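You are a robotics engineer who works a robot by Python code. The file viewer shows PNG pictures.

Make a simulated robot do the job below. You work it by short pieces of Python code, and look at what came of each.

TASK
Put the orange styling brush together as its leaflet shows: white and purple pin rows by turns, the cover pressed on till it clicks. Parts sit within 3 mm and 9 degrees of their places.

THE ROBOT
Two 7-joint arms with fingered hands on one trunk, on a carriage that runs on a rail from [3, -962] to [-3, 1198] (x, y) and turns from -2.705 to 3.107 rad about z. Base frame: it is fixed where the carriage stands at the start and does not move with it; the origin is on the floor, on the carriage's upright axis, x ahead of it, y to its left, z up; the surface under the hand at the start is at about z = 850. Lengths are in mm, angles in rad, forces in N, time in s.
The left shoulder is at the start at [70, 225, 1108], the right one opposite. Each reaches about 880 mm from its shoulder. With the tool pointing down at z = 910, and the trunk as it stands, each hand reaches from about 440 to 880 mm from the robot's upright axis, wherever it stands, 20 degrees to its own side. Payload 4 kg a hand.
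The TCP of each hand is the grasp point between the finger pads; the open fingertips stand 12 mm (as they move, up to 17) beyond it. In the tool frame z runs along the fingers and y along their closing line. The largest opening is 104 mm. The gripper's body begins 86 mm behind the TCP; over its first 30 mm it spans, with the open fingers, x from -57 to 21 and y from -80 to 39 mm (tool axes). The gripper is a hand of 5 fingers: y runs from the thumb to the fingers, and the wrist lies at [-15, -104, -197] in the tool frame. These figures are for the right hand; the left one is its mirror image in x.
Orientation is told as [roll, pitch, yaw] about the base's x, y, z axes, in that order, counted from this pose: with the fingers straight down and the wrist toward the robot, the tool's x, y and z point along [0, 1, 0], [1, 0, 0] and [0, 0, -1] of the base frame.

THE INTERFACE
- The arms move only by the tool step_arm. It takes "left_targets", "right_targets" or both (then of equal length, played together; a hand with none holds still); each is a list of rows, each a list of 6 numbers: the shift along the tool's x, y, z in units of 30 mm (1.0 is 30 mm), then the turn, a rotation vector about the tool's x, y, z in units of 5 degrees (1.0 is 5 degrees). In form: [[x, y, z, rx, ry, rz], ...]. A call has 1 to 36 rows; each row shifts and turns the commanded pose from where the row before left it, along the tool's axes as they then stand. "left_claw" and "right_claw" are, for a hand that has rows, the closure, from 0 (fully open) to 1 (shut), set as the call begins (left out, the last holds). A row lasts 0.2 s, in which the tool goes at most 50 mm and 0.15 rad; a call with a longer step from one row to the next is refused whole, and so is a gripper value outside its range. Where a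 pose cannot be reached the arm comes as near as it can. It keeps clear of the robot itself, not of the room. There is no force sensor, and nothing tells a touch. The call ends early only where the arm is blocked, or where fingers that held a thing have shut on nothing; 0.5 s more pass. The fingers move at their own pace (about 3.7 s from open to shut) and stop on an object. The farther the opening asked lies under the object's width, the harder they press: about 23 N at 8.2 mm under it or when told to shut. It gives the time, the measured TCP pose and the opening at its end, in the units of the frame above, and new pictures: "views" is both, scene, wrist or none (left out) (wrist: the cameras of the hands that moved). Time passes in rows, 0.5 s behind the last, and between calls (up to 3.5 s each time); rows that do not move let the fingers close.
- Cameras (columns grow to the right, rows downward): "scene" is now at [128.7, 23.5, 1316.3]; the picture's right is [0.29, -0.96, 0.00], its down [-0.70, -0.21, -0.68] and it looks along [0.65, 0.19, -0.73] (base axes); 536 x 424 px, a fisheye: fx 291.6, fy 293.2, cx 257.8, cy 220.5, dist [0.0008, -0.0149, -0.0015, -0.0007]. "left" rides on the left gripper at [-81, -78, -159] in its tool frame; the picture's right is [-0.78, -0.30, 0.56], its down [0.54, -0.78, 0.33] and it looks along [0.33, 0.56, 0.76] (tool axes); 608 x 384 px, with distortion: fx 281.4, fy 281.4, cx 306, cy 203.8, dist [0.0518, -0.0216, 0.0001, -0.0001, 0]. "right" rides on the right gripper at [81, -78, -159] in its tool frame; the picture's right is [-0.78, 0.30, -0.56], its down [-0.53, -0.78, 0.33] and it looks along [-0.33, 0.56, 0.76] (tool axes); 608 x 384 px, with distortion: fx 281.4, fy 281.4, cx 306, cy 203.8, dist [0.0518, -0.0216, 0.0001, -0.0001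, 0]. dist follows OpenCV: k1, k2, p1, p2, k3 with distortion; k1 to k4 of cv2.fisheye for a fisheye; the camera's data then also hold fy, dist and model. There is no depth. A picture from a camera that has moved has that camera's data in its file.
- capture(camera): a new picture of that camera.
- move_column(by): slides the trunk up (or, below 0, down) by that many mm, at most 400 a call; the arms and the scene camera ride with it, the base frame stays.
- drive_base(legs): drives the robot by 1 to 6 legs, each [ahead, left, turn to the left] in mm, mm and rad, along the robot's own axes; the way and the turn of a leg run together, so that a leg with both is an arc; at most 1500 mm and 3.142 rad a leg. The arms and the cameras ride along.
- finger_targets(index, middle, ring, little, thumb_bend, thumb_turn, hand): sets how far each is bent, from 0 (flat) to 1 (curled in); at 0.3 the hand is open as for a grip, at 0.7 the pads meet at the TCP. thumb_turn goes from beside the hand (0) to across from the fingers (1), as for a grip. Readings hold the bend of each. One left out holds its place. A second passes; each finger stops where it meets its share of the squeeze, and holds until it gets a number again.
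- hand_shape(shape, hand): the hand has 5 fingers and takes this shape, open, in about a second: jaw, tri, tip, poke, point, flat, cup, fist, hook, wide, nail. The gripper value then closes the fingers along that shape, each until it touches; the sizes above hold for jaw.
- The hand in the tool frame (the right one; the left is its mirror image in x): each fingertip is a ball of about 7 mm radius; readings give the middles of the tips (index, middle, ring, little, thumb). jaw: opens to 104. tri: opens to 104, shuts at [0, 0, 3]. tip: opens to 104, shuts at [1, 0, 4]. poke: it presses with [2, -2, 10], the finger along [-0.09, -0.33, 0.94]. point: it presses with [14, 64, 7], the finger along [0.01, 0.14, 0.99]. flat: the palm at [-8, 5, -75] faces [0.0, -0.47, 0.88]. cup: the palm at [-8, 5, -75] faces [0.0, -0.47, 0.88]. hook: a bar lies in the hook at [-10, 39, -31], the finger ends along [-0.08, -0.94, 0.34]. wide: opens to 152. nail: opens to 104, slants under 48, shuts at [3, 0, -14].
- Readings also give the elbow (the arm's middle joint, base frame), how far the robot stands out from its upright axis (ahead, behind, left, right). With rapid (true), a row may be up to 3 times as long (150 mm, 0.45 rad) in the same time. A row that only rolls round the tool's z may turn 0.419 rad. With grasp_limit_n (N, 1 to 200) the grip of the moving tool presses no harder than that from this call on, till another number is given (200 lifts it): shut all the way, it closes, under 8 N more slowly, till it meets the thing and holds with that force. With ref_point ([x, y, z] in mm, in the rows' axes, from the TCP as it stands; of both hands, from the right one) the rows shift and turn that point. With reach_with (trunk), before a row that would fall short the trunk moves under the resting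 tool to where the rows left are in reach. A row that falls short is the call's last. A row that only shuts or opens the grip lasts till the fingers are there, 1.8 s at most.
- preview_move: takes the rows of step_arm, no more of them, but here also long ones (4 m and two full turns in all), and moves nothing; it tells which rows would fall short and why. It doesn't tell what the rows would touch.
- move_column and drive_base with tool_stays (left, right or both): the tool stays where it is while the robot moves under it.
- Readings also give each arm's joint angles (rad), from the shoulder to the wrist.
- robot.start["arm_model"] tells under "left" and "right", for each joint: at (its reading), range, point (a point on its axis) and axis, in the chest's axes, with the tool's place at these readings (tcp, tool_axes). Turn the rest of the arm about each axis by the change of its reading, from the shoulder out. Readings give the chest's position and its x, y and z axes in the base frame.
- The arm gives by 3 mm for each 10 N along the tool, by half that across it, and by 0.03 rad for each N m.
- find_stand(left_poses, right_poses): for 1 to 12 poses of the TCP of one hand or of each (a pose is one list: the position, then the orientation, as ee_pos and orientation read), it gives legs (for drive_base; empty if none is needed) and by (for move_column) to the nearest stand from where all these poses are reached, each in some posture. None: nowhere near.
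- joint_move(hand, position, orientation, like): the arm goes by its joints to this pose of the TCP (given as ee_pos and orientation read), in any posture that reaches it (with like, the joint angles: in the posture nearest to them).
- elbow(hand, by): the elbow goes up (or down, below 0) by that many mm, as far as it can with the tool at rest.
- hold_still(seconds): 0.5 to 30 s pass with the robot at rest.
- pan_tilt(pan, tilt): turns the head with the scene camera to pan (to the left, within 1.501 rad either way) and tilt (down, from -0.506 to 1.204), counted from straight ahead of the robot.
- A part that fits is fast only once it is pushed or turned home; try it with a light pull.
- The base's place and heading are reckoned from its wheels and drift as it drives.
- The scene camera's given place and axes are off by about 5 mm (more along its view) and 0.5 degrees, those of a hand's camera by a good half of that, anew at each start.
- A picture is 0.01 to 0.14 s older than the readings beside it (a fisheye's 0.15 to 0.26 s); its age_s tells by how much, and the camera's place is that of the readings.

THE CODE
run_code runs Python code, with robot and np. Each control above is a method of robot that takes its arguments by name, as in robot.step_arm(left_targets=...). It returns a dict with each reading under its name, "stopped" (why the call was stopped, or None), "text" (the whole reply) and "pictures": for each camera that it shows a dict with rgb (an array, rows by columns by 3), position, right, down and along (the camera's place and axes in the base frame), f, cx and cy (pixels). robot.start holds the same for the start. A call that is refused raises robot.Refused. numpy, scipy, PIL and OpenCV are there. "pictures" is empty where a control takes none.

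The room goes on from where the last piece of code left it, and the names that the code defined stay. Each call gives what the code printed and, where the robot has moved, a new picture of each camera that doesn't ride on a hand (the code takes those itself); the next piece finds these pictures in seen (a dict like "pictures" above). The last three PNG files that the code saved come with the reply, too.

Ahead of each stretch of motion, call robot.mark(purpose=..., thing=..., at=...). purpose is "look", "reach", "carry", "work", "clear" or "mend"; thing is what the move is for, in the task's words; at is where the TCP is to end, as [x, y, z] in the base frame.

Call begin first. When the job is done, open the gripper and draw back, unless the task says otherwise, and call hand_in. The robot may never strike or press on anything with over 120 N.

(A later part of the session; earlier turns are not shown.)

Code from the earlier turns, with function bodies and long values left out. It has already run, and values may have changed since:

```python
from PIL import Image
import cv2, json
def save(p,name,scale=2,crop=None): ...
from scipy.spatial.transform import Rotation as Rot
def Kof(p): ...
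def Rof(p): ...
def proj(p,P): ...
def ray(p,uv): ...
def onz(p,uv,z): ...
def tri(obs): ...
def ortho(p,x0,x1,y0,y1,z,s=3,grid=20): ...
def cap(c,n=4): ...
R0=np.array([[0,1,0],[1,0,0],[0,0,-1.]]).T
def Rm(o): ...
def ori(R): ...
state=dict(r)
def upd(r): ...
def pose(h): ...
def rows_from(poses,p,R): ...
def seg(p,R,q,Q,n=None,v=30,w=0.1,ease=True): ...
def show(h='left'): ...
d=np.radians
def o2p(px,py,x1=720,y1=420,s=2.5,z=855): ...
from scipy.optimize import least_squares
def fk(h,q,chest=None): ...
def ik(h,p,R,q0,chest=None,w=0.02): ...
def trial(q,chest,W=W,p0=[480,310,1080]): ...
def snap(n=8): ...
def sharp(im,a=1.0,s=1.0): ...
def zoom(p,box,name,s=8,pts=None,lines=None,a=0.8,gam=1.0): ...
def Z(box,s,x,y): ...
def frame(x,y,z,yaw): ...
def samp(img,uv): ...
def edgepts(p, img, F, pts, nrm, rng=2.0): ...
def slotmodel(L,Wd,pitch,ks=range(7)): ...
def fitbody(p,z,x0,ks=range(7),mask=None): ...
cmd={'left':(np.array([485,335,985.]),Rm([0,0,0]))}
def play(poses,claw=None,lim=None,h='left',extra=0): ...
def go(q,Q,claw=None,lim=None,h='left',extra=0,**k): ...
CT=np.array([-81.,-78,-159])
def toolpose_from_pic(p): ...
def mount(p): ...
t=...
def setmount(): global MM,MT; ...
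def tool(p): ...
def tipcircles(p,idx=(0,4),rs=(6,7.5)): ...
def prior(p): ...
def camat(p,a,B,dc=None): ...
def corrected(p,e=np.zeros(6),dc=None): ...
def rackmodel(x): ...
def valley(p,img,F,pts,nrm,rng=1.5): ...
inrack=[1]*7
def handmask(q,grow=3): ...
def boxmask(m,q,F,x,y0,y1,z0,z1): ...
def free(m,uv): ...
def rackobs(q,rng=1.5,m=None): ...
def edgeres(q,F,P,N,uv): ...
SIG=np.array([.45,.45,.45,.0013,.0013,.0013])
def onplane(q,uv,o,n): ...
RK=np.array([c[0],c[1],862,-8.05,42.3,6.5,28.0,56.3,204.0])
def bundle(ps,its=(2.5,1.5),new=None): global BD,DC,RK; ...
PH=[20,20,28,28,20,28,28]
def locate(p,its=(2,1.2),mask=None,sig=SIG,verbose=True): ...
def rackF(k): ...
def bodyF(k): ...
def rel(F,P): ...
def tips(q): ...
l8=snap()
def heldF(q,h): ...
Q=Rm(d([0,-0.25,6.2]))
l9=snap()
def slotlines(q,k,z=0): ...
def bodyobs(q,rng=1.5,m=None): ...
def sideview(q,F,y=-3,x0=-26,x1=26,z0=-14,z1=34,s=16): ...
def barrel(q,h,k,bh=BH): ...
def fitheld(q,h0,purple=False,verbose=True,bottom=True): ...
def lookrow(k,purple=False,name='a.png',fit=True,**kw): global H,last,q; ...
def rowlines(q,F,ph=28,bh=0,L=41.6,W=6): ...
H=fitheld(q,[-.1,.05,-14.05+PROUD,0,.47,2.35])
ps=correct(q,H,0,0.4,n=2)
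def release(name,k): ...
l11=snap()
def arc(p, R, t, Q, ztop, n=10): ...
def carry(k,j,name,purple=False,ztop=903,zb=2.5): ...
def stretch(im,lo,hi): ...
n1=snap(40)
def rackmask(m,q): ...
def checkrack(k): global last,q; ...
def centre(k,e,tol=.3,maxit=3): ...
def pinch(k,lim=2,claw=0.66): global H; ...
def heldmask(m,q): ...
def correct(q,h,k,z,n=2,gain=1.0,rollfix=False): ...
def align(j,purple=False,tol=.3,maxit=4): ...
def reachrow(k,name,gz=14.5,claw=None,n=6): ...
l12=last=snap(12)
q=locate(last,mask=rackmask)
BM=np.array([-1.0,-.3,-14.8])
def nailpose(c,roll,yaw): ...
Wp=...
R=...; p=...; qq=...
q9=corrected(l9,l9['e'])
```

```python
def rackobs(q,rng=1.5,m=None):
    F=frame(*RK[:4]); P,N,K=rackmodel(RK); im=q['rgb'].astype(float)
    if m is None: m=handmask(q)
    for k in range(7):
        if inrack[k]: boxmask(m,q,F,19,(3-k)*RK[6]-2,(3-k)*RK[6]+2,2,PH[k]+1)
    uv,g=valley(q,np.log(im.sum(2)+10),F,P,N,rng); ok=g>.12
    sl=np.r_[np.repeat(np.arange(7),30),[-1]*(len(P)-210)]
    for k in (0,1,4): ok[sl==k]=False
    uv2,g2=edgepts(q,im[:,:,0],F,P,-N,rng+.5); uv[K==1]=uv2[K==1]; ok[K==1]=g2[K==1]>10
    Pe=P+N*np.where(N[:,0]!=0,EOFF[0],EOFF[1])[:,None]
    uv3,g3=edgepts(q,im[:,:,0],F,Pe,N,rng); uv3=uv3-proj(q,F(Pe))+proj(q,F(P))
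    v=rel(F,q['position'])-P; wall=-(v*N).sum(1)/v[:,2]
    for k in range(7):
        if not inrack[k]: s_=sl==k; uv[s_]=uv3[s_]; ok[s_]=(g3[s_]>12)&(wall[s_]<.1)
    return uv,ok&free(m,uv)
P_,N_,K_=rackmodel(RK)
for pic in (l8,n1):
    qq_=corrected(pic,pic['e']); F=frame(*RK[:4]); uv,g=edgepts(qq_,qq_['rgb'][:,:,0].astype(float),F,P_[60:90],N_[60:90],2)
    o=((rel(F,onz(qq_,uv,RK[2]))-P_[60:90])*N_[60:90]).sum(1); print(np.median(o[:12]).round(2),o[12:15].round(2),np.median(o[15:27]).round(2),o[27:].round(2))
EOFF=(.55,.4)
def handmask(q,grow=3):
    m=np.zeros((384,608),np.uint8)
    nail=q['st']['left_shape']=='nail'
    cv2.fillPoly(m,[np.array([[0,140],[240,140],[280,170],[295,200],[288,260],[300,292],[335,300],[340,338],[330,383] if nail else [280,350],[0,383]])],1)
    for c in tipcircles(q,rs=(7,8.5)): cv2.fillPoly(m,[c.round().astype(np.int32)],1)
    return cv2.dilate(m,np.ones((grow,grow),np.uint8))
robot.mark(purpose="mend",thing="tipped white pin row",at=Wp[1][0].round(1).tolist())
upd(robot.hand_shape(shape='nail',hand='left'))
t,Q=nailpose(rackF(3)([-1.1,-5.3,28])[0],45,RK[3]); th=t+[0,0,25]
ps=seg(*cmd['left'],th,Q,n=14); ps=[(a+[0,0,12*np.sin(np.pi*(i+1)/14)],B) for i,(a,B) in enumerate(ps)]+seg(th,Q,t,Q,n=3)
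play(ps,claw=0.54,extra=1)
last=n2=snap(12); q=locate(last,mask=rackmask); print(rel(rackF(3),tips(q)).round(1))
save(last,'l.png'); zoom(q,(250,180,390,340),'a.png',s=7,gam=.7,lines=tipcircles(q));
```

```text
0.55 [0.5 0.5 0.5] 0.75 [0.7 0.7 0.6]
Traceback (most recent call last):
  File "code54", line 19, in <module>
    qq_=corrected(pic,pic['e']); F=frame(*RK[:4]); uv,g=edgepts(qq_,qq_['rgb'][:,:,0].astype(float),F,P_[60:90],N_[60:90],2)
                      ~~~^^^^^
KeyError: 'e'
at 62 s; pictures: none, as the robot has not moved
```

```python
EOFF=(.55,.6)
def handmask(q,grow=3):
    m=np.zeros((384,608),np.uint8)
    nail=q['st']['left_shape']=='nail'
    cv2.fillPoly(m,[np.array([[0,140],[240,140],[280,170],[295,200],[288,260],[300,292],[335,300],[340,338],[330,383] if nail else [280,350],[0,383]])],1)
    for c in tipcircles(q,rs=(7,8.5)): cv2.fillPoly(m,[c.round().astype(np.int32)],1)
    return cv2.dilate(m,np.ones((grow,grow),np.uint8))
robot.mark(purpose="mend",thing="tipped white pin row",at=Wp[1][0].round(1).tolist())
upd(robot.hand_shape(shape='nail',hand='left'))
t,Q=nailpose(rackF(3)([-1.1,-5.3,22])[0],45,RK[3]); th=t+[0,0,30]
ps=seg(*cmd['left'],th,Q,n=14); ps=[(a+[0,0,12*np.sin(np.pi*(i+1)/14)],B) for i,(a,B) in enumerate(ps)]+seg(th,Q,t,Q,n=4)
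play(ps,claw=0.54,extra=1)
last=n2=snap(12); q=locate(last,mask=rackmask); print(rel(rackF(3),tips(q)).round(1))
save(last,'l.png'); zoom(q,(250,180,390,340),'a.png',s=7,gam=.7,lines=tipcircles(q),pts=last['ro'][0][last['ro'][1]]);
```

```text
t 66.8 stop None pos [595.1, 283.8, 874.5] err [0.0, -0.3, 0.5] [-0.29, 0.16, 0.11] gap 48.7 tips [[-0.5, 31.0, -14.6], [-0.8, -32.1, -14.3]]
  !! left joints allow a turn about the tool's z of [3.491, -0.524]
tool [595.61 282.67 875.01] [44.68  0.07 -7.89] e [ 0.77 -0.92  0.69] [-0.01 -0.02  0.03] n 22 1 rms 0.82
[[ 31.   -6.   23.2]
 [-32.1  -6.1  22.9]]
at 67 s; pictures: scene, l.png, a.png
```

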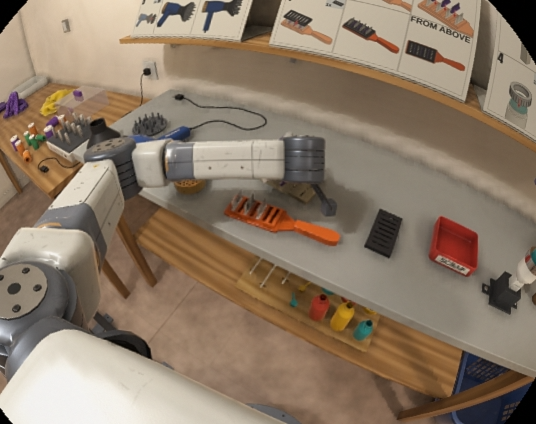

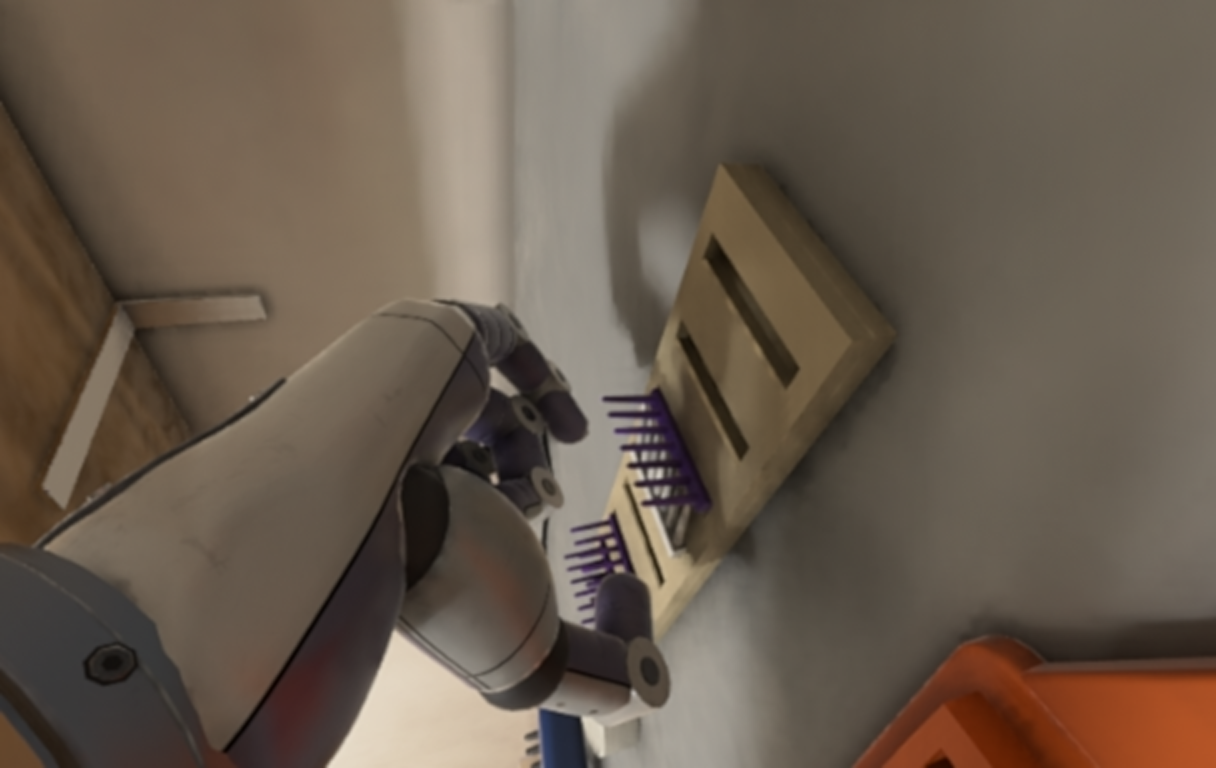

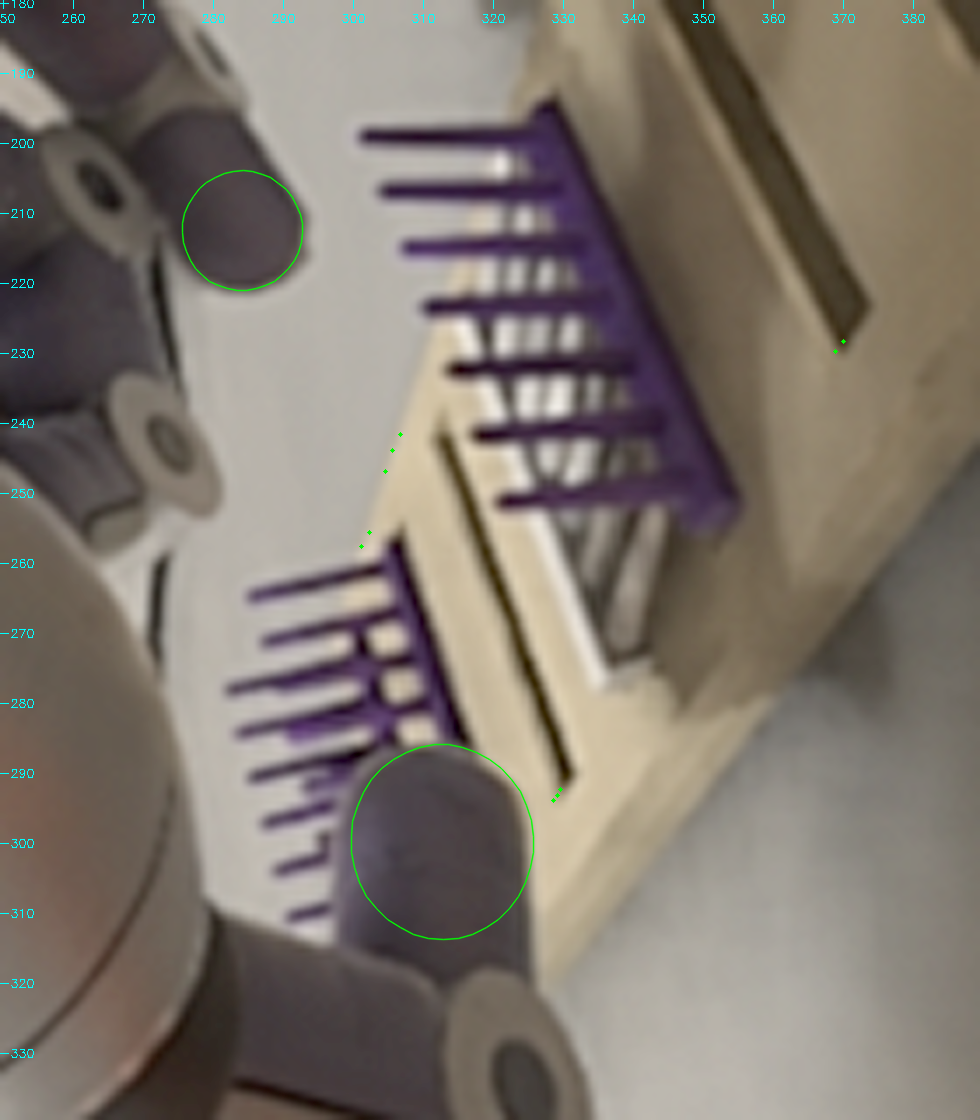

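```python
def racklines(q):
    L=[proj(q,rackF(k)([[a*21.7,b*4.25,0] for a,b in[(1,1),(1,-1),(-1,-1),(-1,1),(1,1)]])) for k in (2,3,4,5,6)]
    F=frame(*RK[:4])
    for z in (0,-11.8): L.append(proj(q,F([[28.15,y,z] for y in np.linspace(102,-102.1,12)]+[[-28.15,y,z] for y in np.linspace(-102.1,102,12)])))
    return L
q=corrected(n2); print(q['tool'][0],rel(rackF(3),tips(q)).round(1))
zoom(q,(290,75,460,305),'a.png',s=6,gam=.7,lines=racklines(q));
zoom(q,(290,75,460,305),'b.png',s=6,gam=.7);
```

```text
[594.83221963 283.5966752  874.32370935] [[ 30.1  -5.2  22.5]
 [-33.   -5.3  22.2]]
at 67 s; pictures: a.png, b.png
```

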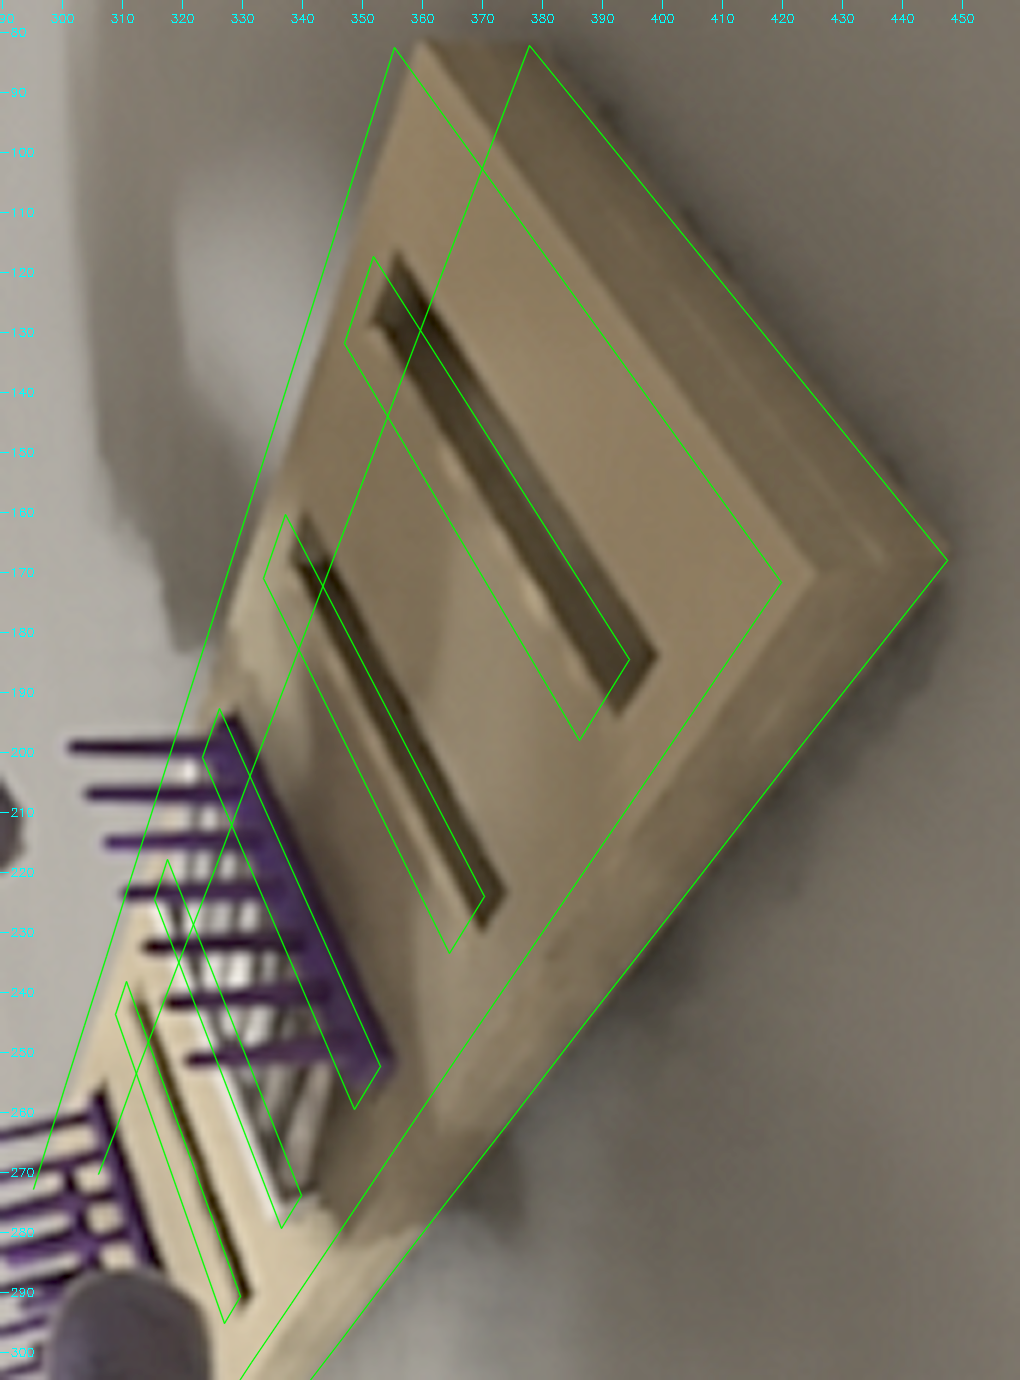

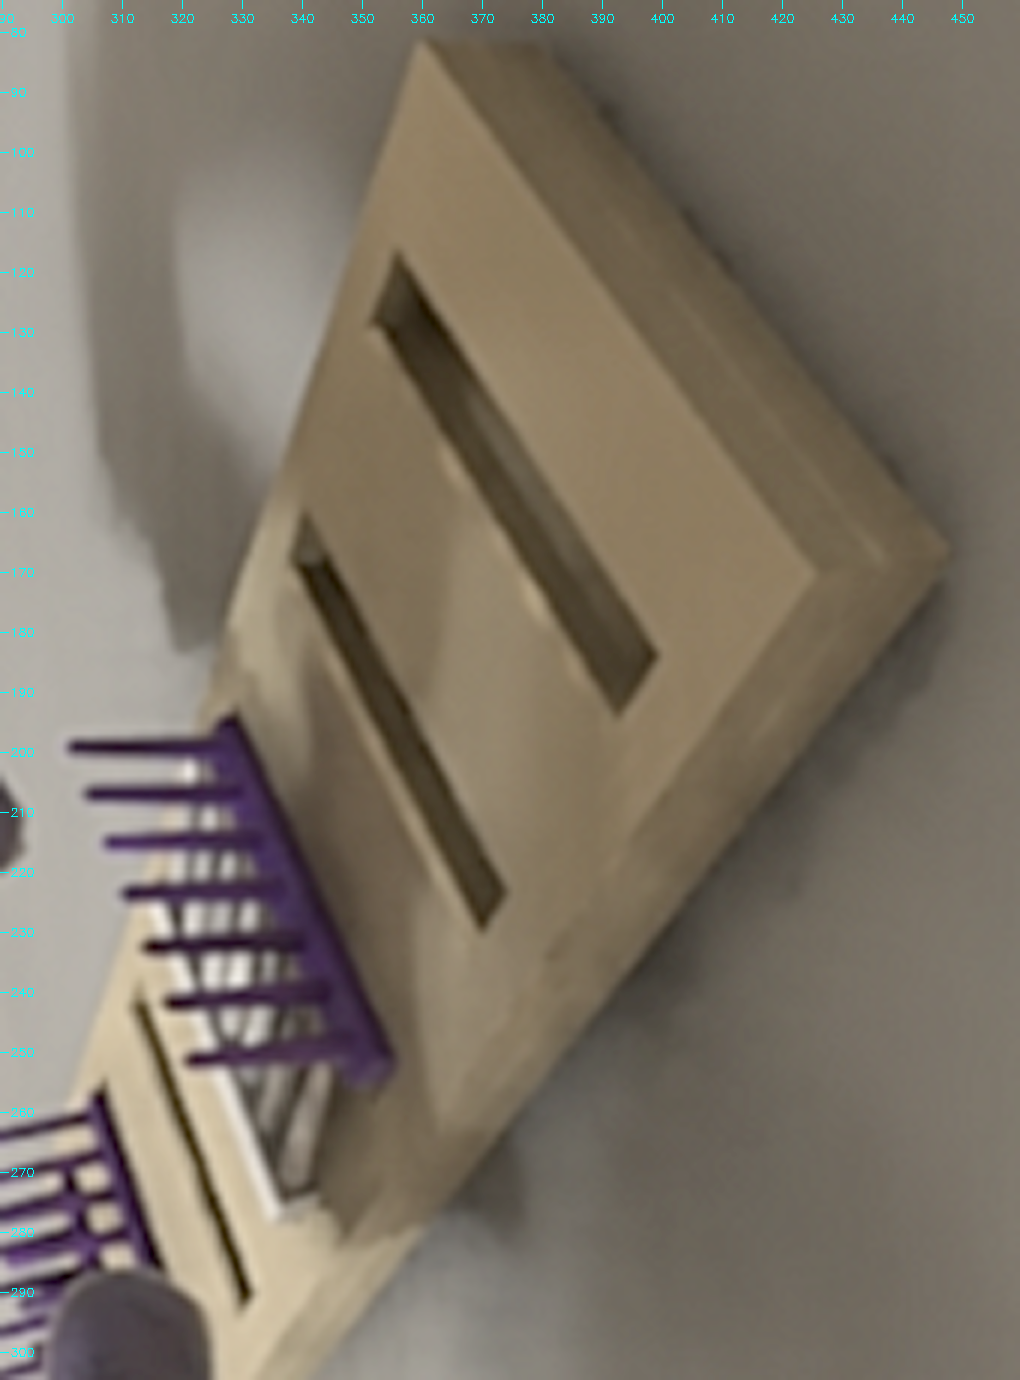

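```python
bx=(290,75)
def MP(W,T,L=21.7):
    return np.array([[28.15,-102.1,0],[-28.15,-102.1,0],[28.15,-102.1,-T],[-28.15,-102.1,-T],[L,-84.1-W/2,0],[L,-84.1+W/2,0],[-L,-84.1-W/2,0],[-L,-84.1+W/2,0],[L,-56.1-W/2,0],[L,-56.1+W/2,0],[-L,-56.1-W/2,0],[-L,-56.1+W/2,0],[-L,28-W/2,0],[-L,28+W/2,0],[L,28-W/2,0]])
UV=np.array([Z(bx,6,*a) for a in [(421,39),(819,574),(543,45),(952,549),(397,251),(370,321),(659,656),(620,719),(306,511),(289,560),(508,891),(483,933),(252,1294),(243,1312),(140,986)]])
def f(x):
    q=corrected(n2,x[:6]); return np.r_[(proj(q,frame(*RK[:4])(MP(*x[6:])))-UV).ravel()/.4,x[3:6]/.003]
s=least_squares(f,np.r_[np.zeros(6),8,11,21.7]); print(s.x[:3].round(2),np.degrees(s.x[3:6]).round(2),s.x[6:].round(2),(s.fun[:-3]*.4).std())
en2=s.x[:6]; q=corrected(n2,en2); print(rel(rackF(3),tips(q)).round(1))
Fk=rackF(3); o=Fk([0,0,0])[0]; ax=Fk([1,0,0])[0]-o
for x in (-21,-22,-23): print(x,rel(Fk,onplane(q,[Z(bx,6,*a) for a in [(276,1218),(287,1203),(318,1196)]],o+ax*x,ax)).round(1).tolist())
print('pin',rel(Fk,onplane(q,[Z(bx,6,*a) for a in [(297,1180),(321,1072)]],o+ax*-19,ax)).round(1).tolist())
print('purple',rel(rackF(4),onplane(q,[Z(bx,6,*a) for a in [(192,1060),(340,1049)]],o+ax*-18,ax)).round(1).tolist(),rel(rackF(4),onplane(q,[Z(bx,6,*a) for a in [(74,747),(205,747)]],o+ax*18,ax)).round(1).tolist())
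```

```text
[-0.37  0.34  2.37] [-0.23  0.02 -0.07] [ 6.45  9.97 21.92] 0.557159730303265
[[ 29.6  -4.9  24.9]
 [-33.5  -4.9  24.6]]
-21 [[-21.0, 4.2, 2.6], [-21.0, 0.5, 2.3], [-21.0, 0.6, -1.4]]
-22 [[-22.0, 1.4, 3.8], [-22.0, -2.3, 3.5], [-22.0, -2.2, -0.1]]
-23 [[-23.0, -1.5, 5.0], [-23.0, -5.1, 4.7], [-23.0, -5.0, 1.1]]
pin [[-19.0, -0.0, 0.5], [-19.0, -26.2, 5.4]]
purple [[-18.0, -4.4, 19.7], [-18.0, -0.2, 3.6]] [[18.0, -5.1, 20.0], [18.0, -1.8, 4.8]]
at 67 s; pictures: none, as the robot has not moved
```

```python
n2['e']=en2
def lowlocate(p,e0):
    # pose from the rack's silhouette and the slots' occluding edges
    im=p['rgb'].astype(float); F=frame(*RK[:4]); e=e0.copy(); lum=im[:,:,0]; ch=400*(im[:,:,0]-im[:,:,2])/im.sum(2)
    P=[];N=[];C=[]
    for k in (5,6):
        yc=(3-k)*RK[6]
        for t in np.linspace(-18,18,10): P.append([t,yc-SW,0]);N.append([0,-3,0]);C.append(0)
        for t in (-2,-1,0,1):
            P.append([-21.8,yc+t,0]);N.append([-1,0,0]);C.append(0); P.append([21.8,yc+t,0]);N.append([1,0,0]);C.append(0)
    for t in np.linspace(-24,24,10): P.append([t,-102.1,0]);N.append([0,2,0]);C.append(0)
    for t in np.linspace(-98,-50,10): P.append([28.15,t,0]);N.append([-1.5,0,0]);C.append(1)
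    for t in np.linspace(-98,-62,8): P.append([-28.15,t,0]);N.append([1,0,0]);C.append(0)
    for t in np.linspace(0,40,6): P.append([-28.15,t,0]);N.append([1.5,0,0]);C.append(0)
    P=np.array(P,float);N=np.array(N,float);C=np.array(C)
    for rng in (2.5,1.5,1):
        q=corrected(p,e); uv,g=edgepts(q,lum,F,P,N,rng); uv2,g2=edgepts(q,ch,F,P,N,rng); uv[C==1]=uv2[C==1]; g[C==1]=g2[C==1]; ok=g>3
        s=least_squares(lambda x:np.r_[np.arcsinh(edgeres(corrected(p,x),F,P[ok],N[ok],uv[ok])/.3),(x[:3]-e0[:3])/2,x[3:]/.0015],e,x_scale=SIG); e=s.x
    p['e']=e; q=corrected(p,e); print('e',e[:3].round(2),np.degrees(e[3:]).round(2),ok.sum(),np.std(s.fun).round(2),'tips',rel(rackF(3),tips(q)).round(1).tolist()); return q
for SW in (3.2,3.7,4.2): lowlocate(n2,en2)
SW=3.7; q=lowlocate(n2,en2); T=rel(rackF(3),tips(q)).mean(0)
dv=Rot.from_euler('z',RK[3],degrees=True).apply(np.array([-1.4,-4.8,11])-T); print(dv)
go(cmd['left'][0]+dv,cmd['left'][1],n=4,extra=1)
last=n3=snap(12); q=lowlocate(n3,n2['e'])
zoom(q,(260,180,360,330),'a.png',s=8,gam=.6,lines=tipcircles(q));
```

```text
e [-0.51  0.25  2.62] [0.03 0.1  0.11] 65 0.96 tips [[29.6, -5.0, 25.1], [-33.5, -5.2, 24.9]]
e [-0.02  0.59  2.13] [-0.01  0.03  0.07] 65 0.8 tips [[30.0, -4.6, 24.6], [-33.1, -4.8, 24.3]]
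e [0.5  0.81 1.55] [-0.06 -0.04  0.04] 68 0.72 tips [[30.4, -4.3, 24.1], [-32.7, -4.4, 23.7]]
e [-0.02  0.59  2.13] [-0.01  0.03  0.07] 65 0.8 tips [[30.0, -4.6, 24.6], [-33.1, -4.8, 24.3]]
[  0.14737102  -0.15690575 -13.49200167]
t 67.9 stop None pos [596.5, 283.7, 860.9] err [1.3, -0.2, 0.4] [-0.29, 0.16, 0.11] gap 48.7 tips [[-0.5, 31.0, -14.6], [-0.8, -32.1, -14.3]]
  !! left joints allow a turn about the tool's z of [3.491, -2.094]
e [-0.92  0.93  1.31] [0.   0.   0.04] 60 0.71 tips [[29.9, -4.1, 10.5], [-33.2, -4.3, 10.2]]
at 68 s; pictures: scene, a.png
```

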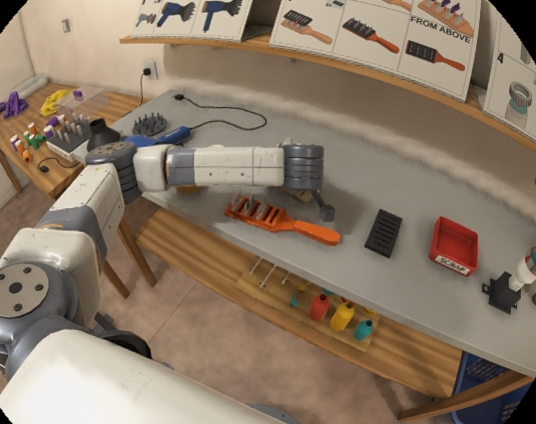

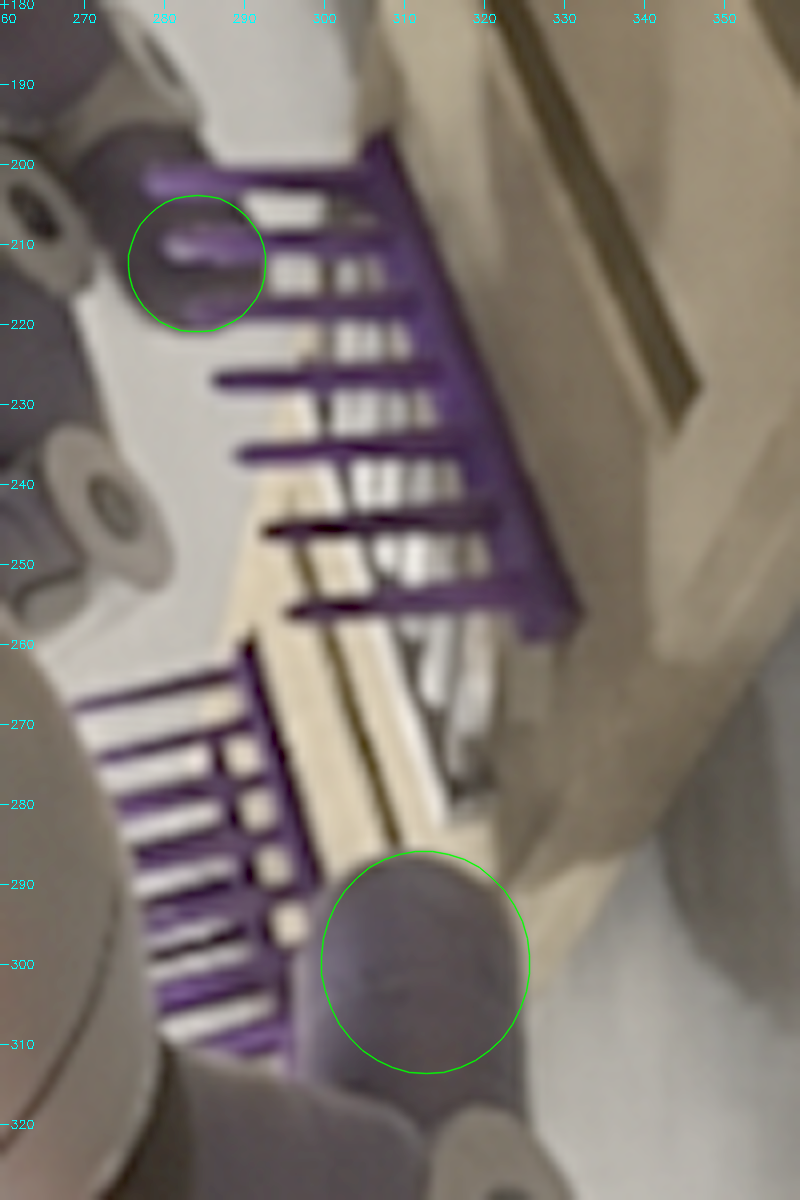

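```python
p,R=cmd['left']
play([(p,R),(p,R)]+seg(p,R,p+[0.3,0.5,-2.9],R,n=2),claw=0.595,extra=1)
last=n4=snap(12); q=lowlocate(n4,n3['e'])
Image.fromarray(np.hstack([zoom(q,(260,180,350,330),None,s=8,gam=.6),zoom(q,(260,180,350,330),None,s=8,gam=.6,lines=tipcircles(q))])).save('a.png')
```

```text
t 69.5 stop None pos [595.4, 283.2, 859.5] err [-0.1, -1.2, 1.9] [-0.29, 0.16, 0.11] gap 42.7 tips [[-0.7, 27.5, -13.5], [-0.7, -28.8, -14.7]]
  !! left joints allow a turn about the tool's z of [3.665, -2.094]
e [0.4  1.46 0.8 ] [0.02 0.   0.08] 64 0.8 tips [[26.6, -3.4, 7.0], [-29.7, -4.4, 7.9]]
at 70 s; pictures: scene, a.png
```

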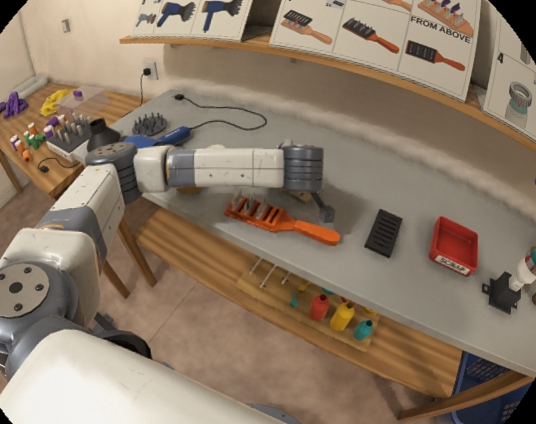

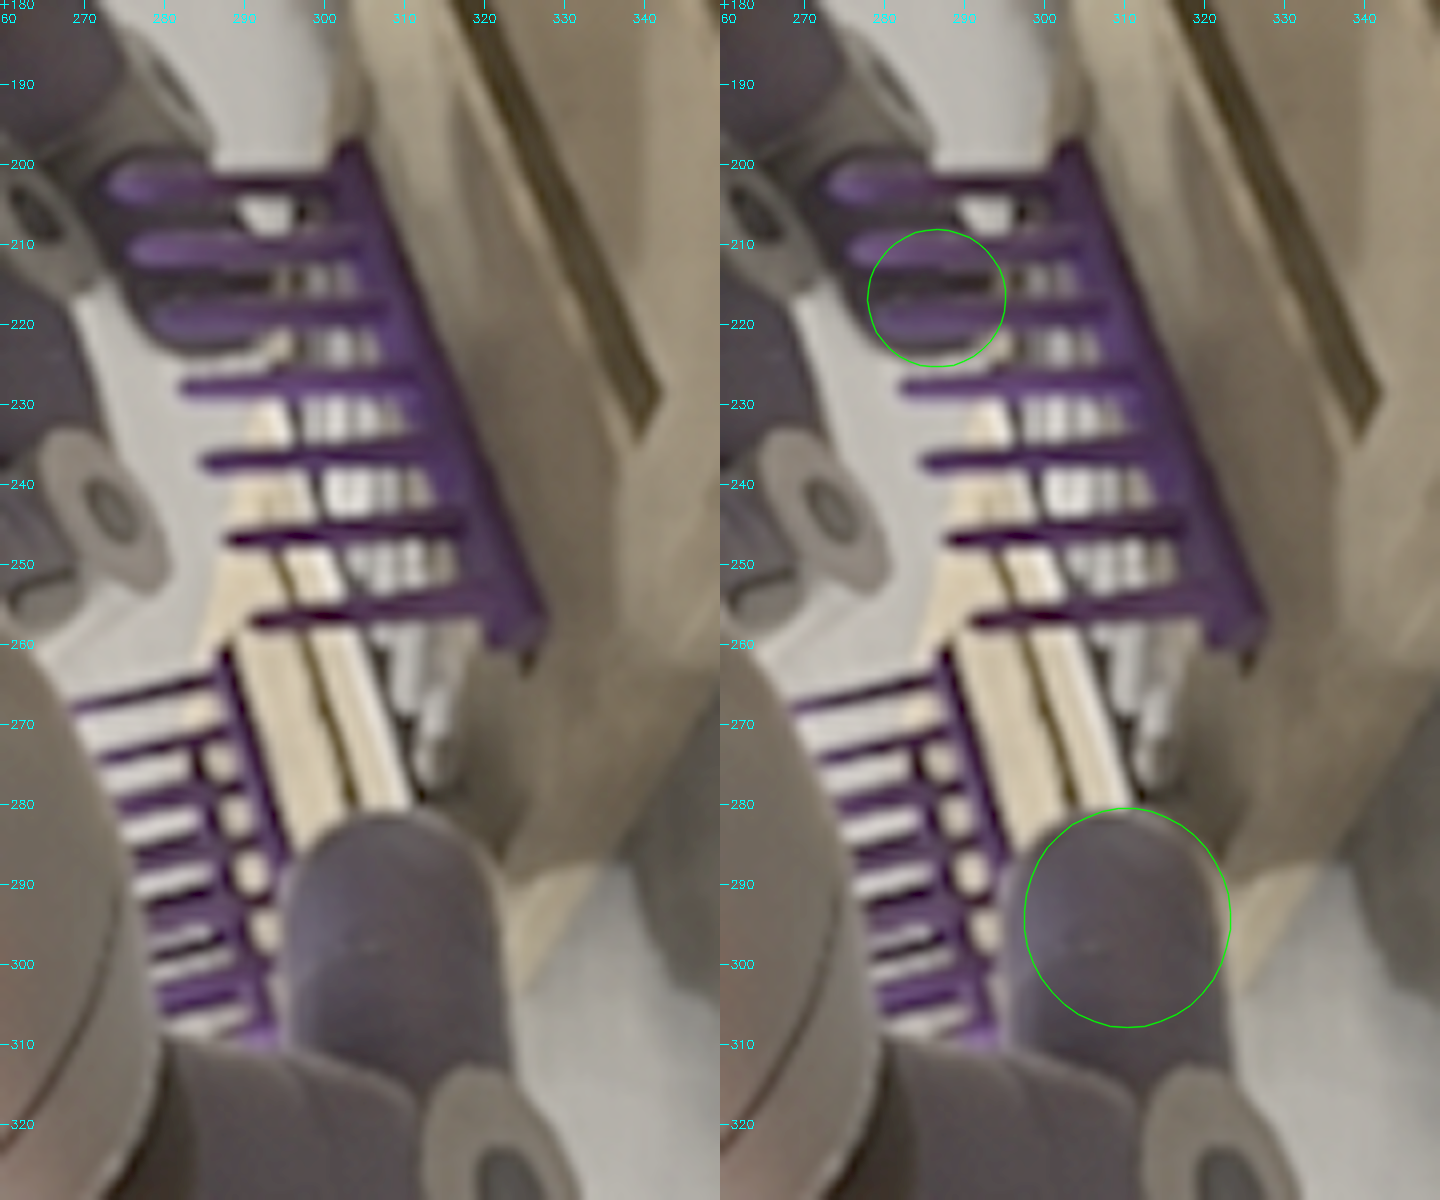

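```python
play([],claw=0.71,lim=4,extra=1)
last=n5=snap(12); q=lowlocate(n5,n4['e'])
Image.fromarray(np.hstack([zoom(n4,(260,180,350,330),None,s=8,gam=.6),zoom(q,(260,180,350,330),None,s=8,gam=.6)])).save('a.png')
```

```text
t 70.7 stop None pos [595.4, 283.0, 860.2] err [-0.1, -1.4, 2.6] [-0.31, 0.04, 0.11] gap 36.3 tips [[-2.1, 25.1, -14.3], [-1.1, -27.3, -15.2]]
  !! left joints allow a turn about the tool's z of [3.665, -2.094]
e [0.06 0.86 0.49] [ 0.04 -0.01  0.02] 62 0.91 tips [[24.2, -5.6, 7.2], [-28.2, -5.6, 8.6]]
at 71 s; pictures: scene, a.png
```

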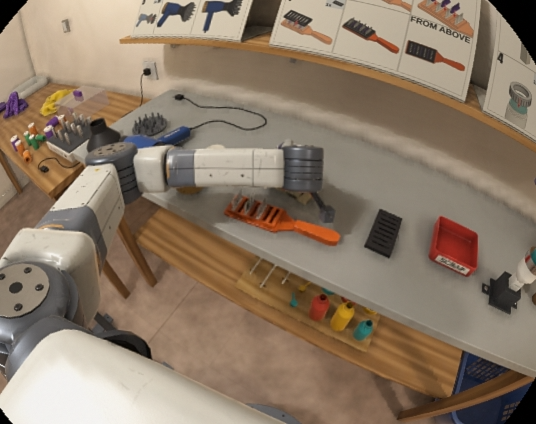

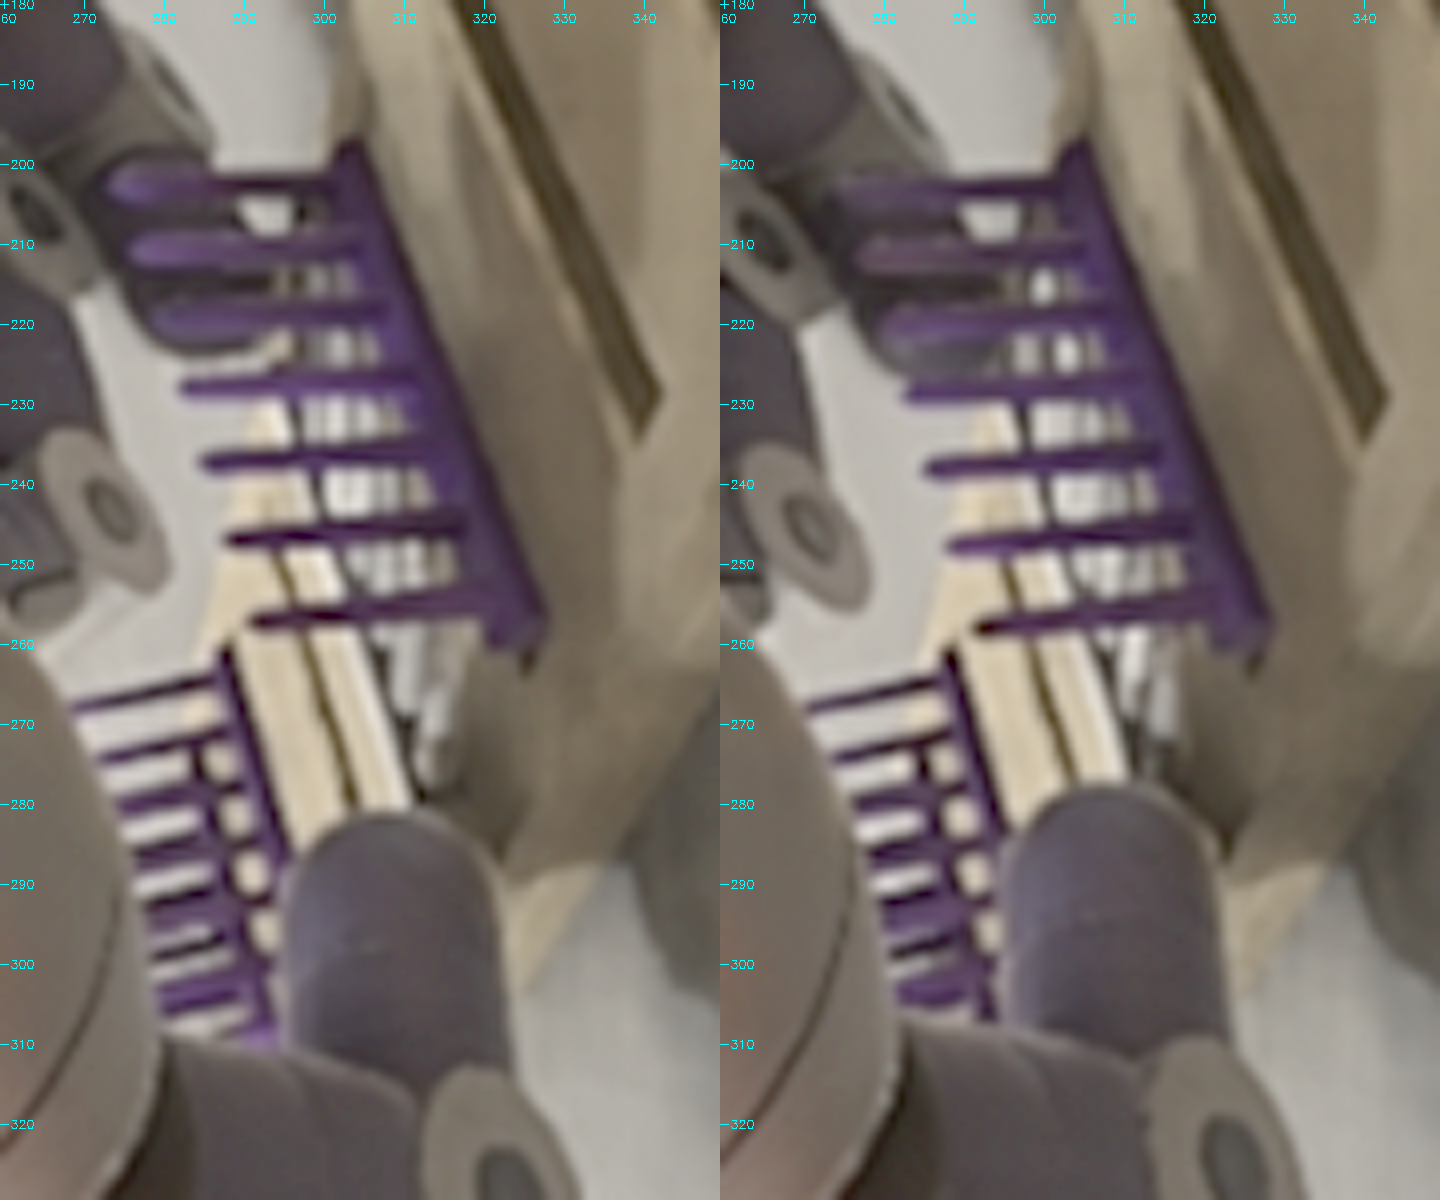

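```python
p,R=cmd['left']
play([(p+[0,0,2],R),(p+[0,0.3,4.5],R),(p+[0.2,1.2,7],R)],extra=1)
last=n6=snap(12); q=lowlocate(n6,n5['e'])
Image.fromarray(np.hstack([zoom(n5,(260,180,350,330),None,s=8,gam=.6),zoom(q,(260,180,350,330),None,s=8,gam=.6)])).save('a.png')
```

```text
t 71.7 stop None pos [594.1, 285.2, 866.5] err [-1.6, -0.4, 1.9] [-0.31, 0.04, 0.11] gap 36.3 tips [[-2.1, 25.1, -14.3], [-1.1, -27.3, -15.2]]
  !! left joints allow a turn about the tool's z of [3.491, -0.524]
e [ 0.29 -0.4   0.07] [-0.01  0.01  0.07] 60 0.72 tips [[24.0, -5.0, 13.2], [-28.4, -5.1, 14.5]]
at 72 s; pictures: scene, a.png
```

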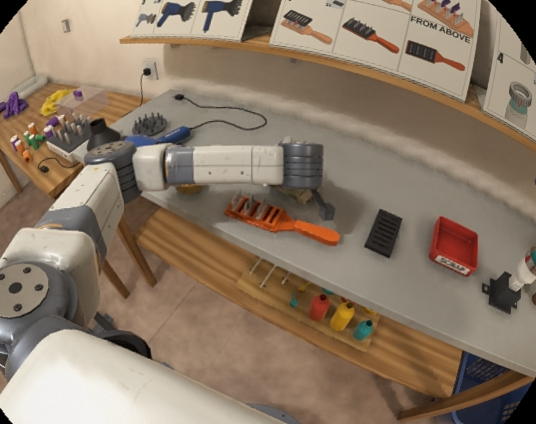

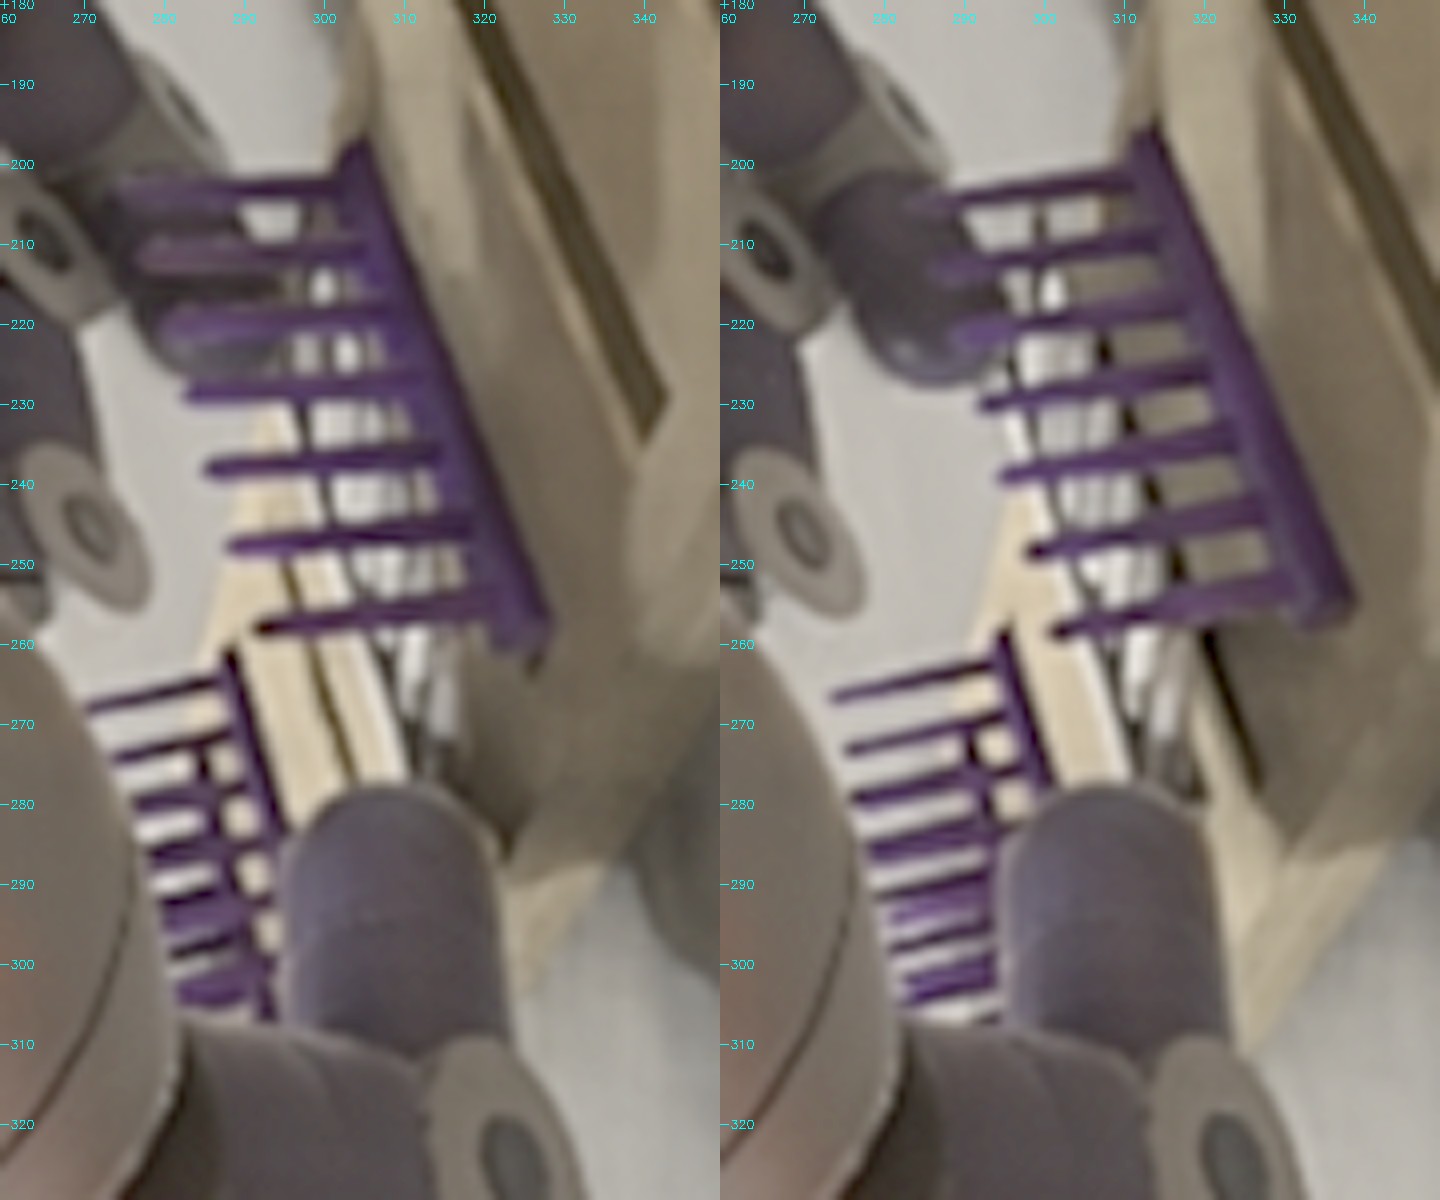

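```python
p,R=cmd['left']; c0=p+R@BM
ps=[(p+[0.5,4,2],R),(p+[1,7,9],R)]
c1=c0+[1,7,9]; c2=c0+[0,0,38]
for i in range(1,10):
    s=i/9; s2=s*s*(3-2*s); ps.append(nailpose(c1+(c2-c1)*np.sin(s*np.pi/2),45*(1-s2),RK[3]))
robot.mark(purpose="mend",thing="tipped white pin row",at=[574,82,847])
play(ps,extra=1)
def rackmask(m,q): pass
def nailmask(m,q):
    a,B=q['tool']; F=lambda P: a+np.array(P,float)@(B@R0.T).T
    boxmask(m,q,F,24,-26,6,0,36)
last=n7=snap(12); q=locate(last,mask=nailmask)
zoom(q,(255,170,420,330),'a.png',s=8,gam=.7,lines=tipcircles(q));
```

```text
t 73.8 stop stopped in row 9 (left hand): the held thing left the tool; the commanded pose is now the measured one pos [595.2, 277.2, 896.4] err [0.9, 1.7, -1.2] [9.18, -0.95, -0.09] gap 30.2 tips [[-2.0, 22.3, -14.2], [-2.0, -22.4, -14.3]]
  !! left joints allow a turn about the tool's z of [3.316, -2.443]
  !! stopped in row 9 (left hand) the held thing left the tool; the commanded pose is now the measured one
tool [594.5  277.85 896.27] [ 9.28  0.27 -7.97] e [-0.36  0.2   0.14] [0.   0.01 0.01] n 58 6 rms 0.65
at 74 s; pictures: scene, a.png
```

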